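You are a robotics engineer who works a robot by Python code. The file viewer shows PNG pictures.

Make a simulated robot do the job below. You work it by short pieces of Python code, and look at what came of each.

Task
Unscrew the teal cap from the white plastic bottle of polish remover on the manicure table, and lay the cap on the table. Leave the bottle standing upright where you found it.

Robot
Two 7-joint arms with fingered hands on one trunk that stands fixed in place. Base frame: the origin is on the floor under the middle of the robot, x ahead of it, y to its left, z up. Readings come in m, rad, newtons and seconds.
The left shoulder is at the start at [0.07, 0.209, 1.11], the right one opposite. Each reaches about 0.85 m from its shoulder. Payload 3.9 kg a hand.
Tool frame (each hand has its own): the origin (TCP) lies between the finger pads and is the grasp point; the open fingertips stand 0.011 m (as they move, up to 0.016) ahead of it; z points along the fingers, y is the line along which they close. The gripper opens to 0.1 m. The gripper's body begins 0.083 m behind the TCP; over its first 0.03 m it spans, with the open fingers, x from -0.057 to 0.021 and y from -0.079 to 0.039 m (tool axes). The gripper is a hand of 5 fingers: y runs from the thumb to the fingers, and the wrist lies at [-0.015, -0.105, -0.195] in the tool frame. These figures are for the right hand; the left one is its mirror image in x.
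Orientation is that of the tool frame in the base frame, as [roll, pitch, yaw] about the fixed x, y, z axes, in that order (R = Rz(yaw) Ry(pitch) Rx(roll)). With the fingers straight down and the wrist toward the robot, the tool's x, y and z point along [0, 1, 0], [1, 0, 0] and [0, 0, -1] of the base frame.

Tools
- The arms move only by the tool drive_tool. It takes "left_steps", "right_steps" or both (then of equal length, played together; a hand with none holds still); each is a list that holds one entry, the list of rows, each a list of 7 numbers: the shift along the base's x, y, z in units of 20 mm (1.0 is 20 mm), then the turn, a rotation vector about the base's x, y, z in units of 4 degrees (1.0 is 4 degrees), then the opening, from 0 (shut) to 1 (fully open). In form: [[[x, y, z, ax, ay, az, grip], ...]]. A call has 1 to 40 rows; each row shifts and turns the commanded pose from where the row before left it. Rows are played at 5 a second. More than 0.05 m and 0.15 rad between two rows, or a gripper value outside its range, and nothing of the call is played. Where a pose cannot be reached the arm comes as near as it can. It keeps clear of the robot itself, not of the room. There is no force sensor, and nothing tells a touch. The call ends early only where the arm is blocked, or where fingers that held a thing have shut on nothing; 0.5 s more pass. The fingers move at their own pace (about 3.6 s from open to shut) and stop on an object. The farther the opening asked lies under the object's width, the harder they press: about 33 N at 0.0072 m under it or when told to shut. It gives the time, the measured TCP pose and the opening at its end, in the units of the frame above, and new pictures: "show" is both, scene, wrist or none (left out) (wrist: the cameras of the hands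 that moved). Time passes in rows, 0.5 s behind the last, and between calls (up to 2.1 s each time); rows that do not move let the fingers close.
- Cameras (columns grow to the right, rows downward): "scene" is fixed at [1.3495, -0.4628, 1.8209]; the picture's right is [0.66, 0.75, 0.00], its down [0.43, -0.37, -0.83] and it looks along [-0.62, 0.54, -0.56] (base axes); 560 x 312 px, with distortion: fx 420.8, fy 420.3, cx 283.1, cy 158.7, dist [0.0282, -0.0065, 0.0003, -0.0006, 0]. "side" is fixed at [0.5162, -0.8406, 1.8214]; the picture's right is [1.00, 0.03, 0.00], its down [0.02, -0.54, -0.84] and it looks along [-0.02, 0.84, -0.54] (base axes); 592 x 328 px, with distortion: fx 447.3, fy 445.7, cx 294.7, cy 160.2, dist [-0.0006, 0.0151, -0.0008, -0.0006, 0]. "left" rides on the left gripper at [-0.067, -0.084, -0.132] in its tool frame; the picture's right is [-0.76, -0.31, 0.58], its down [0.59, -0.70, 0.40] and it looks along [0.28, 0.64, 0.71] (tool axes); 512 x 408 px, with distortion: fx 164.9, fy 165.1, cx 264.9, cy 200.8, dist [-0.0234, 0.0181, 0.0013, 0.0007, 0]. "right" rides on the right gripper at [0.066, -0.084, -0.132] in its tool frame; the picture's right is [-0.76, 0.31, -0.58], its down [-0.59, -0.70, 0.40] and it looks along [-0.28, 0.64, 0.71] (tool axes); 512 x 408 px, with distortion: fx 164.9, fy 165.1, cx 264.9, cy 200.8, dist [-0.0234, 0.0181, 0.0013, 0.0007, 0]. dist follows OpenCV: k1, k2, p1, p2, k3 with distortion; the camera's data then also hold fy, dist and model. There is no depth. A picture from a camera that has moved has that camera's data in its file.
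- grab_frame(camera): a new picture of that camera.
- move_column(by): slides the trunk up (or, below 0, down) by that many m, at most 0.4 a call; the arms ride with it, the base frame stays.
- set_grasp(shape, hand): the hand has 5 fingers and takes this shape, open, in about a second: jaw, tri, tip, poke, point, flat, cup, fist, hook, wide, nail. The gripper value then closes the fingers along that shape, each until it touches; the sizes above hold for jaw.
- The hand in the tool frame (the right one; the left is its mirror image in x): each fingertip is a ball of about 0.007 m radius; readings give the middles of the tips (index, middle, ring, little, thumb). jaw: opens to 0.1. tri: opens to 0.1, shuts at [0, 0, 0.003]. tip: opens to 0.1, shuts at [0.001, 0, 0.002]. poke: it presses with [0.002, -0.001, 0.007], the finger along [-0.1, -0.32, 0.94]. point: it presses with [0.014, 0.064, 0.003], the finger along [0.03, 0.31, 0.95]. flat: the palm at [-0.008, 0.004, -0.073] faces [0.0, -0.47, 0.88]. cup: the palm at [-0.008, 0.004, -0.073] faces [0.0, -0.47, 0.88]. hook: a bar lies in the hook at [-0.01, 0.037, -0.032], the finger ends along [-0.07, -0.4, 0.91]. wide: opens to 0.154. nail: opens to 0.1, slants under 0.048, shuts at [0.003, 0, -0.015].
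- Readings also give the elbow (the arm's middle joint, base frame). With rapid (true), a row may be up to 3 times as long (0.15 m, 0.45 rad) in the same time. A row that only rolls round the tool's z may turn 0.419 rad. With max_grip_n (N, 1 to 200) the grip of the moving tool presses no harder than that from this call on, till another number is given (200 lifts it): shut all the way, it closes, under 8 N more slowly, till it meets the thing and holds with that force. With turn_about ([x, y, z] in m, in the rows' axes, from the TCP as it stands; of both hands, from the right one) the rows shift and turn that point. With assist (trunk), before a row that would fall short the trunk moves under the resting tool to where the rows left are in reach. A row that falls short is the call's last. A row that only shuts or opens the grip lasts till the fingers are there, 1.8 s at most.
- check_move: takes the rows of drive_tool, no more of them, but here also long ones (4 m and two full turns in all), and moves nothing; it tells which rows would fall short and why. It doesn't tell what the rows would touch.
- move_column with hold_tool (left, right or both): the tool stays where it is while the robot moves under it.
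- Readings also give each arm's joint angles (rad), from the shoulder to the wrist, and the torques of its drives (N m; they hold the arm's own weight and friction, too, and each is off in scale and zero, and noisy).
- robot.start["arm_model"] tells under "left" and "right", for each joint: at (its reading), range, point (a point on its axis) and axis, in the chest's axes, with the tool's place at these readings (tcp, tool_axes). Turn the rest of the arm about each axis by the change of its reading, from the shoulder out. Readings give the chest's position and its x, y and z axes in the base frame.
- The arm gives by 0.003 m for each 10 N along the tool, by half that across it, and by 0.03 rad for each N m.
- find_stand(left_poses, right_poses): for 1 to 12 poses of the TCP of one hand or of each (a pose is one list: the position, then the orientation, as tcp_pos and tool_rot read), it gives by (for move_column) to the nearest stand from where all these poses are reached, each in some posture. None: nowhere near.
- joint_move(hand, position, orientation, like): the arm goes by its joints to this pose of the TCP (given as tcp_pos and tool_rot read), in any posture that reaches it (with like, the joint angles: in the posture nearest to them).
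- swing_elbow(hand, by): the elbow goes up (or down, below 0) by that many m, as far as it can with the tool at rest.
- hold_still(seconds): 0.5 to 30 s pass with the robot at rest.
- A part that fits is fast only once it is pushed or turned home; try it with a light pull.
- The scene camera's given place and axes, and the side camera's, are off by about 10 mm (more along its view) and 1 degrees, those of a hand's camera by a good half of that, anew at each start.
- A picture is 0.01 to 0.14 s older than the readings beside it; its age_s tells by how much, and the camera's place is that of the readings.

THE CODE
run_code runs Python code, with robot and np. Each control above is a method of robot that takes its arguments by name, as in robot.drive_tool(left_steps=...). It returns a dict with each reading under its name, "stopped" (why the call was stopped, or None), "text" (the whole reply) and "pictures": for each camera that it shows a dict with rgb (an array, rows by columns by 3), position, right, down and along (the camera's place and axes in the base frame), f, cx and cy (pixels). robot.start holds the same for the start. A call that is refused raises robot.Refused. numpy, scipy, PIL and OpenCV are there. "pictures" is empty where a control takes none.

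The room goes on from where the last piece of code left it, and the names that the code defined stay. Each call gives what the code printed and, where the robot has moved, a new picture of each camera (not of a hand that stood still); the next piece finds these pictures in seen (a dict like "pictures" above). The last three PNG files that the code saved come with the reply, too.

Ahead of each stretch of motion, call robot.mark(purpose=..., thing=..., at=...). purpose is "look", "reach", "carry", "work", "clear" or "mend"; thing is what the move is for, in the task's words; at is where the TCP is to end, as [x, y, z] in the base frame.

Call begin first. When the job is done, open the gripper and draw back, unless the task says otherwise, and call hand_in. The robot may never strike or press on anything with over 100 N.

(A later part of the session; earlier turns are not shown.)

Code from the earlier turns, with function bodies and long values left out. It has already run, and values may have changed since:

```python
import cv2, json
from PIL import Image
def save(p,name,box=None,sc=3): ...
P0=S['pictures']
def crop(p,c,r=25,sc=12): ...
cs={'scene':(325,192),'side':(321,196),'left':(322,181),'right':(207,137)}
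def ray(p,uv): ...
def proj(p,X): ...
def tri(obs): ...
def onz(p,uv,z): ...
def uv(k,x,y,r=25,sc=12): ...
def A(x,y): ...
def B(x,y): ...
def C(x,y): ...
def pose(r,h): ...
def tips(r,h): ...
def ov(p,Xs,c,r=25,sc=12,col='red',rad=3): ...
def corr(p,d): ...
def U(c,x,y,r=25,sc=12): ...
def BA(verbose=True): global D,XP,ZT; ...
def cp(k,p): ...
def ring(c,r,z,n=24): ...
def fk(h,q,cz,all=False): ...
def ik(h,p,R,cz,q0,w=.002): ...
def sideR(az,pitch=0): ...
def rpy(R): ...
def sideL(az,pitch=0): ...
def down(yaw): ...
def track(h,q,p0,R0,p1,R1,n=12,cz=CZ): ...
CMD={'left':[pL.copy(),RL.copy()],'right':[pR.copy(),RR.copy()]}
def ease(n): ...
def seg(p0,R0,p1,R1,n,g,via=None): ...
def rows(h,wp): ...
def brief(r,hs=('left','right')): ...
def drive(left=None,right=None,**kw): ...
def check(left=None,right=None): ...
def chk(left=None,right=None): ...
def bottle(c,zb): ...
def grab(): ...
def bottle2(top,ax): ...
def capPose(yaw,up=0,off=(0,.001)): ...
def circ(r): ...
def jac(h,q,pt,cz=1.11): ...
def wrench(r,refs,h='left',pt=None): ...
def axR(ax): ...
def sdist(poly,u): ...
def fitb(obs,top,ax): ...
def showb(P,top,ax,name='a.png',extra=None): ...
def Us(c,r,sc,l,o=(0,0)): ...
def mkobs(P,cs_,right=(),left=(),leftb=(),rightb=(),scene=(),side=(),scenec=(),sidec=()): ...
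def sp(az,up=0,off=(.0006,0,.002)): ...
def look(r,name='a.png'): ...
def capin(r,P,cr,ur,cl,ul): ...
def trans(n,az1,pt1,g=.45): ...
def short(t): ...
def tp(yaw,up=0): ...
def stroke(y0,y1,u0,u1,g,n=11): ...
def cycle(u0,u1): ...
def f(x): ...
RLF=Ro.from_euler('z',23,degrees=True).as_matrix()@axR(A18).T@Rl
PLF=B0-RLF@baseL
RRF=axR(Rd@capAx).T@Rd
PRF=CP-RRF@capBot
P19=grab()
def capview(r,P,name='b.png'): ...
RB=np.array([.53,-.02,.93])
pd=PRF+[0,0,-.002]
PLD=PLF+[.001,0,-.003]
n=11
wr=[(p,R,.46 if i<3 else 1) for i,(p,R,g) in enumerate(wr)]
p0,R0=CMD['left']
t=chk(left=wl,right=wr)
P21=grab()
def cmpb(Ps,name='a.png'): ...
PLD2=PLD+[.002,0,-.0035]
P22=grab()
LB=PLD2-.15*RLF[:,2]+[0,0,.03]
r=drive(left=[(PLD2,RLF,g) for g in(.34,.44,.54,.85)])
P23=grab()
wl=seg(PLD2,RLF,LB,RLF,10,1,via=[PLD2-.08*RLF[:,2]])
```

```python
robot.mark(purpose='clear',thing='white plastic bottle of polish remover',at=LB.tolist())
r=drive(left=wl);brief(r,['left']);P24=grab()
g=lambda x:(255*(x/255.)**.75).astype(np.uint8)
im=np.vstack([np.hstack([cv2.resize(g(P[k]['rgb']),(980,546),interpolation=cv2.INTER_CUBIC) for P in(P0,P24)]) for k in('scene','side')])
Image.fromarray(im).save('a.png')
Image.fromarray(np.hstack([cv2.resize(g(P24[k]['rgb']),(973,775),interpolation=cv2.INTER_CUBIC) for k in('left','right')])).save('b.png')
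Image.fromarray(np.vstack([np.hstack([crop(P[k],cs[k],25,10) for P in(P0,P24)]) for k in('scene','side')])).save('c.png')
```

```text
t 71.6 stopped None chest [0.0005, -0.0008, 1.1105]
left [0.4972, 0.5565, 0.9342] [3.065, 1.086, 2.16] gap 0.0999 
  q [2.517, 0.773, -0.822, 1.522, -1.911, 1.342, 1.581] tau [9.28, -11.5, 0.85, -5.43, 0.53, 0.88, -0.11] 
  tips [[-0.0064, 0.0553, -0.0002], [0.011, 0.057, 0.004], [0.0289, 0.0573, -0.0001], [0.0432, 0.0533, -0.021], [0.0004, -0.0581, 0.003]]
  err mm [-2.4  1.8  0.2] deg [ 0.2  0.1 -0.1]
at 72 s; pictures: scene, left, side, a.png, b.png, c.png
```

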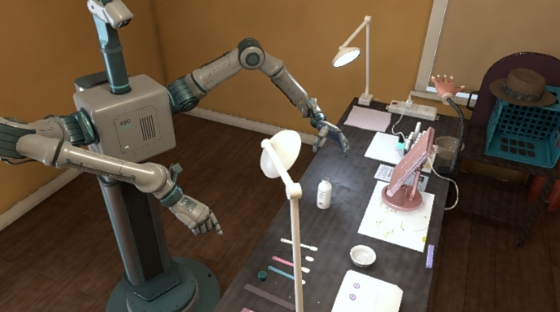

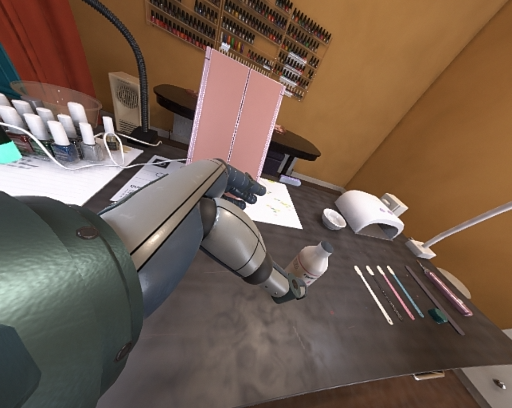

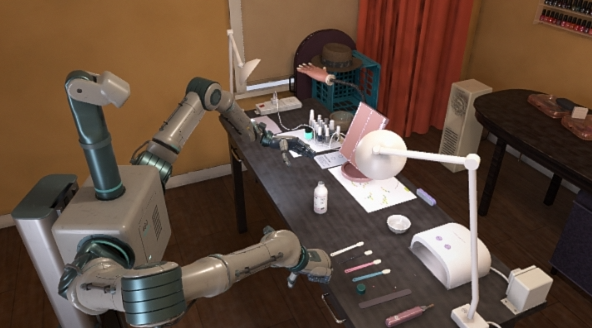

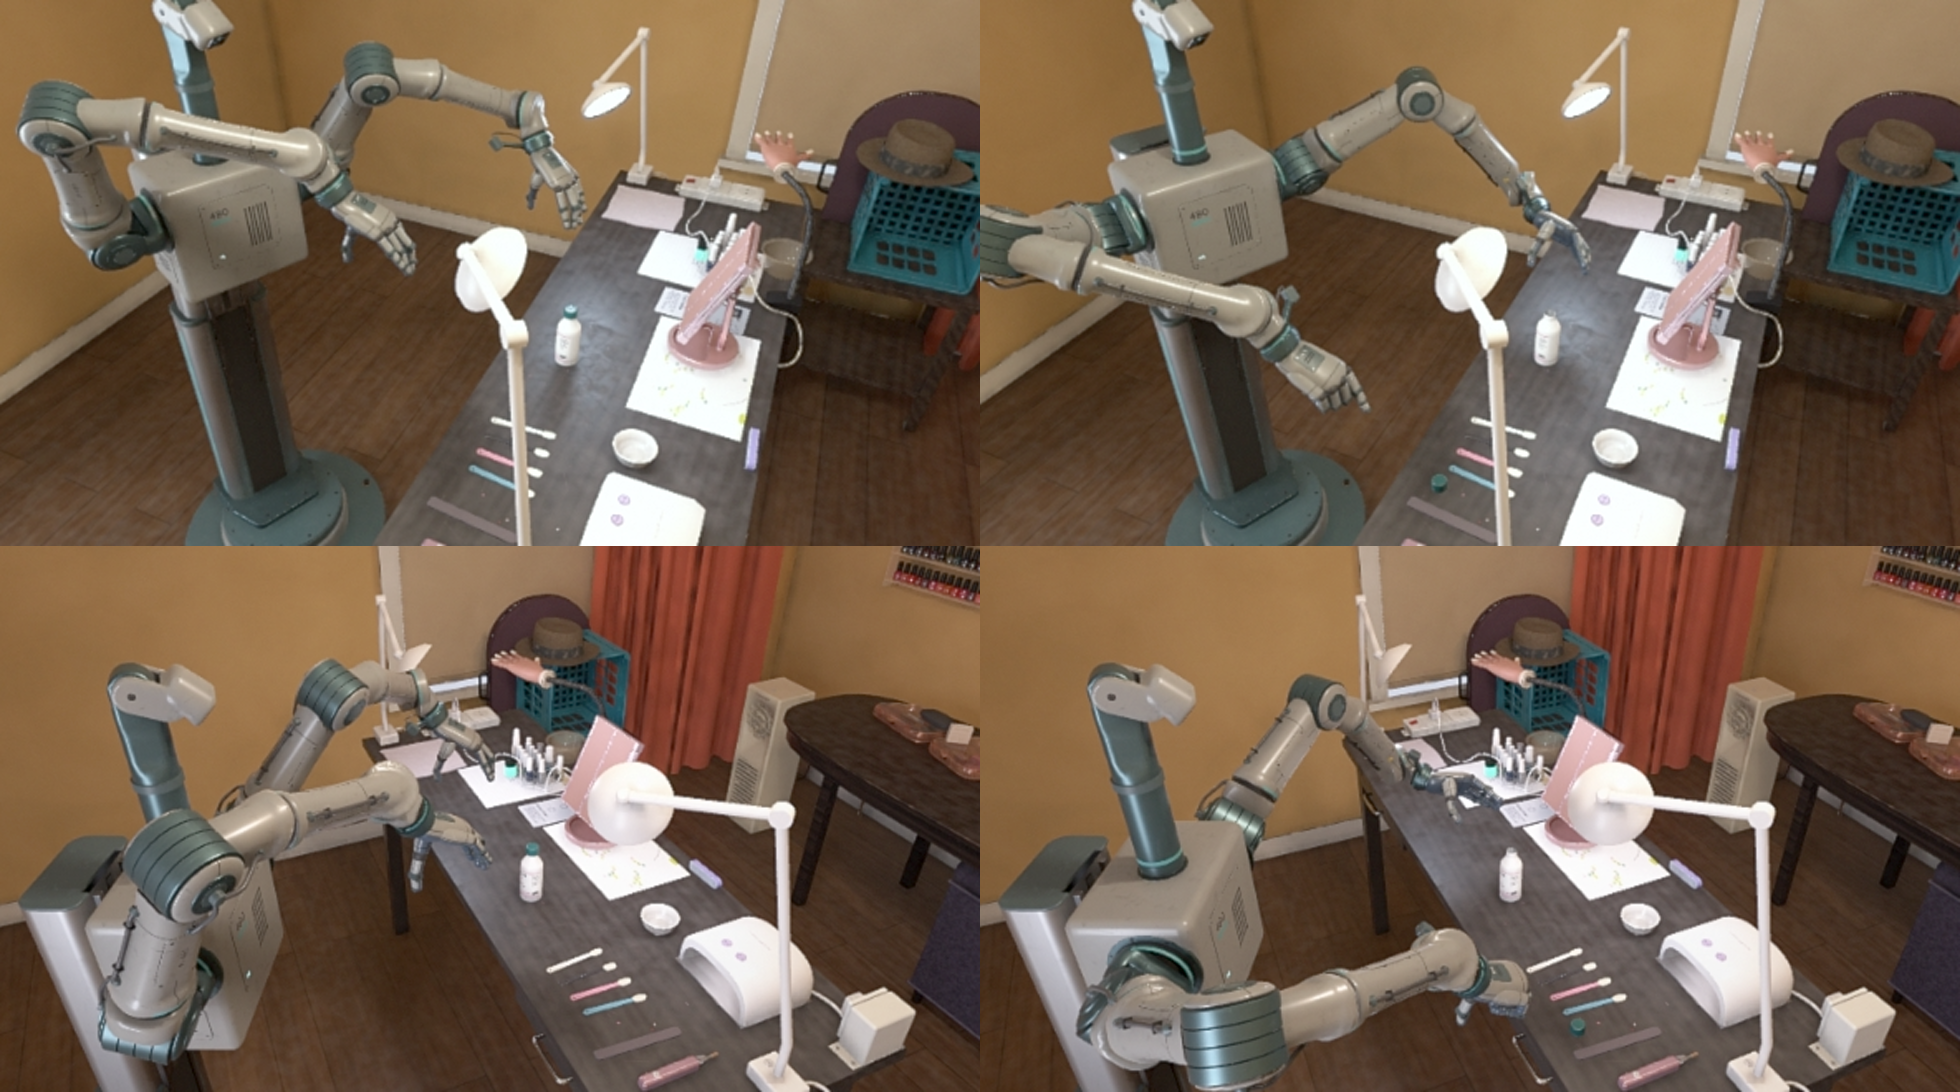

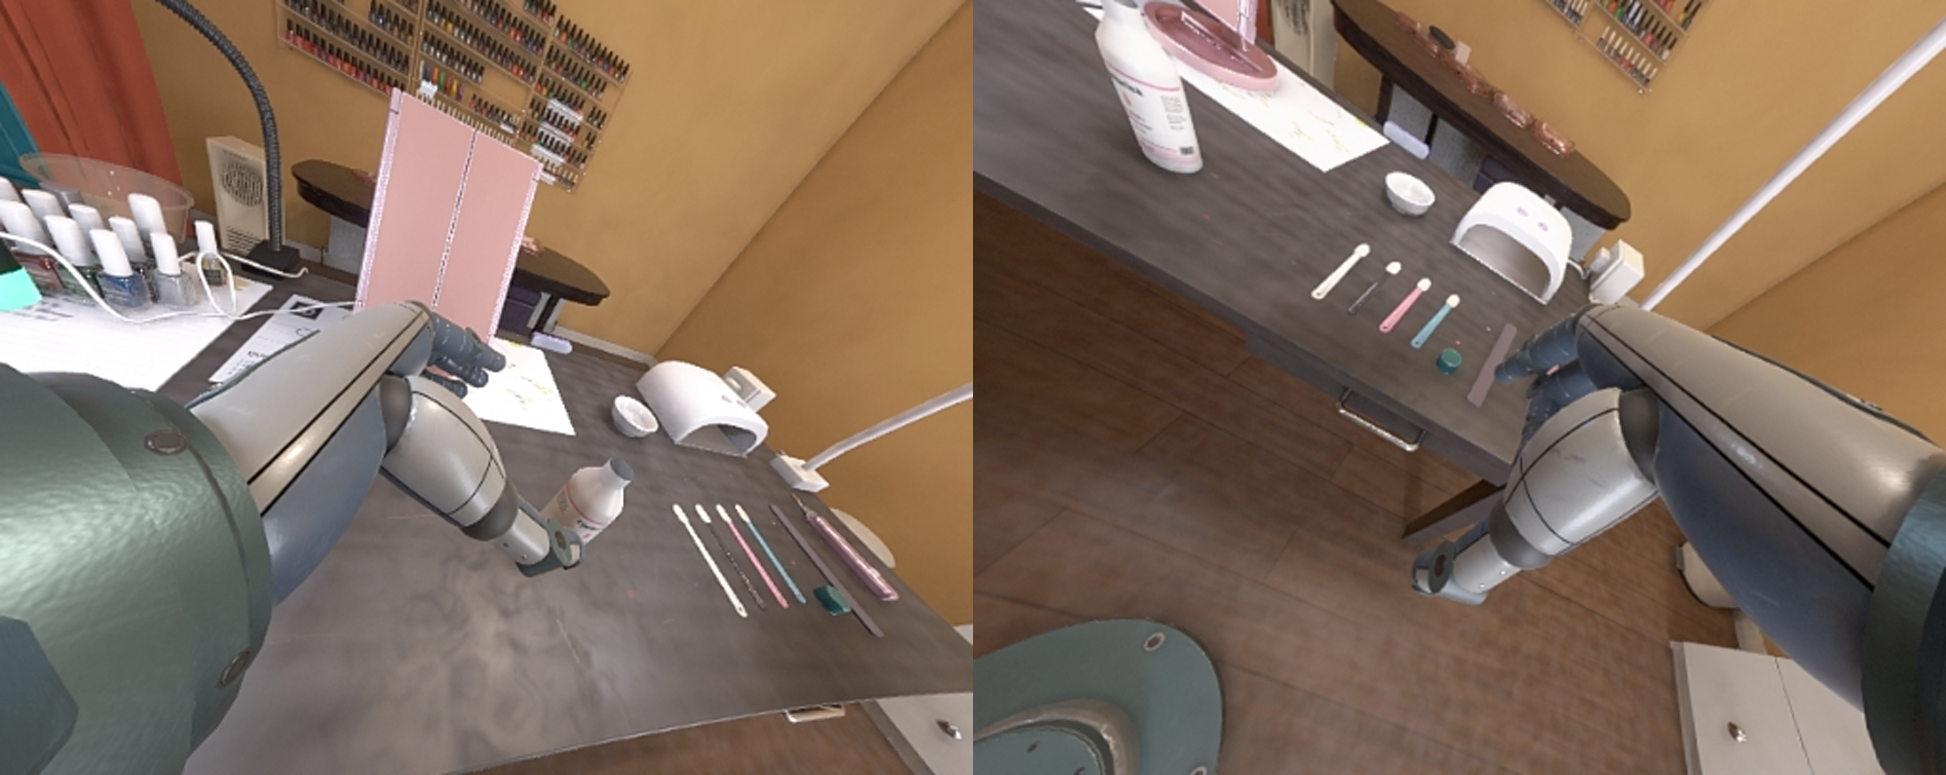

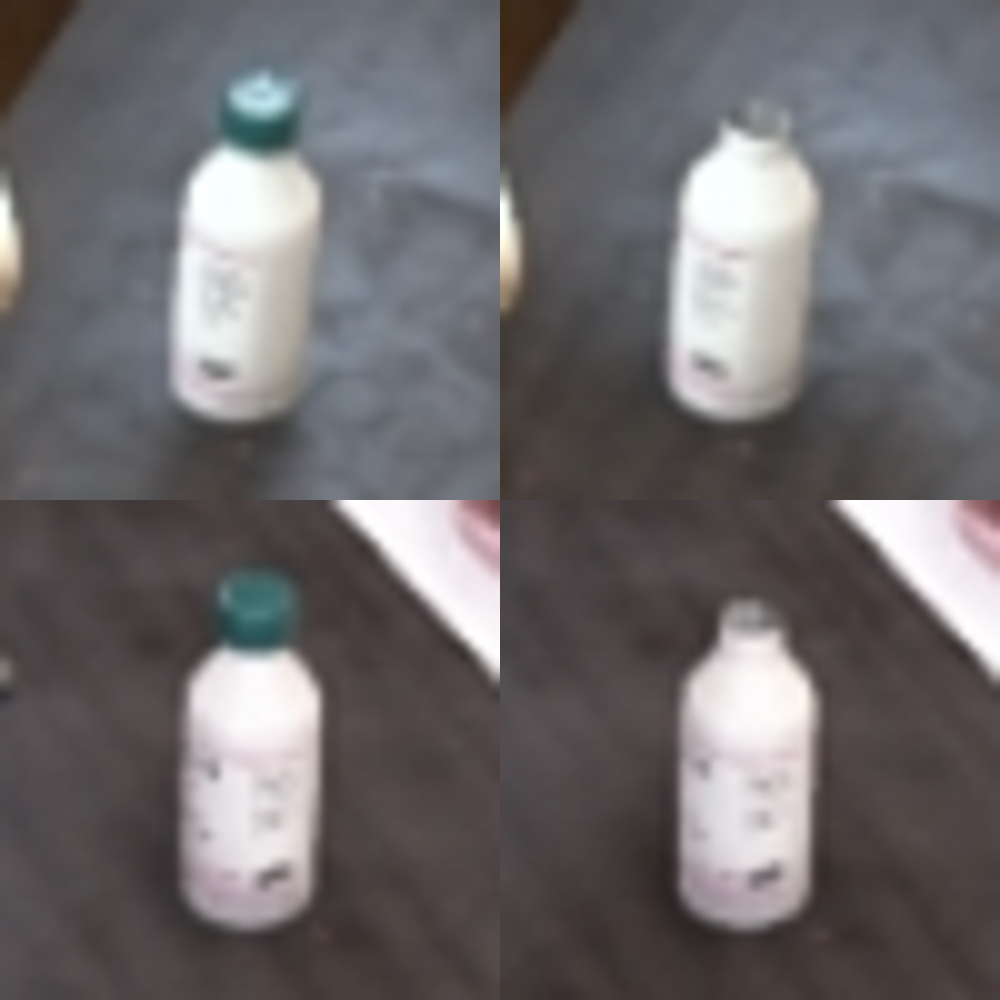

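Request:
hand_in()

```text
Handed in.
```

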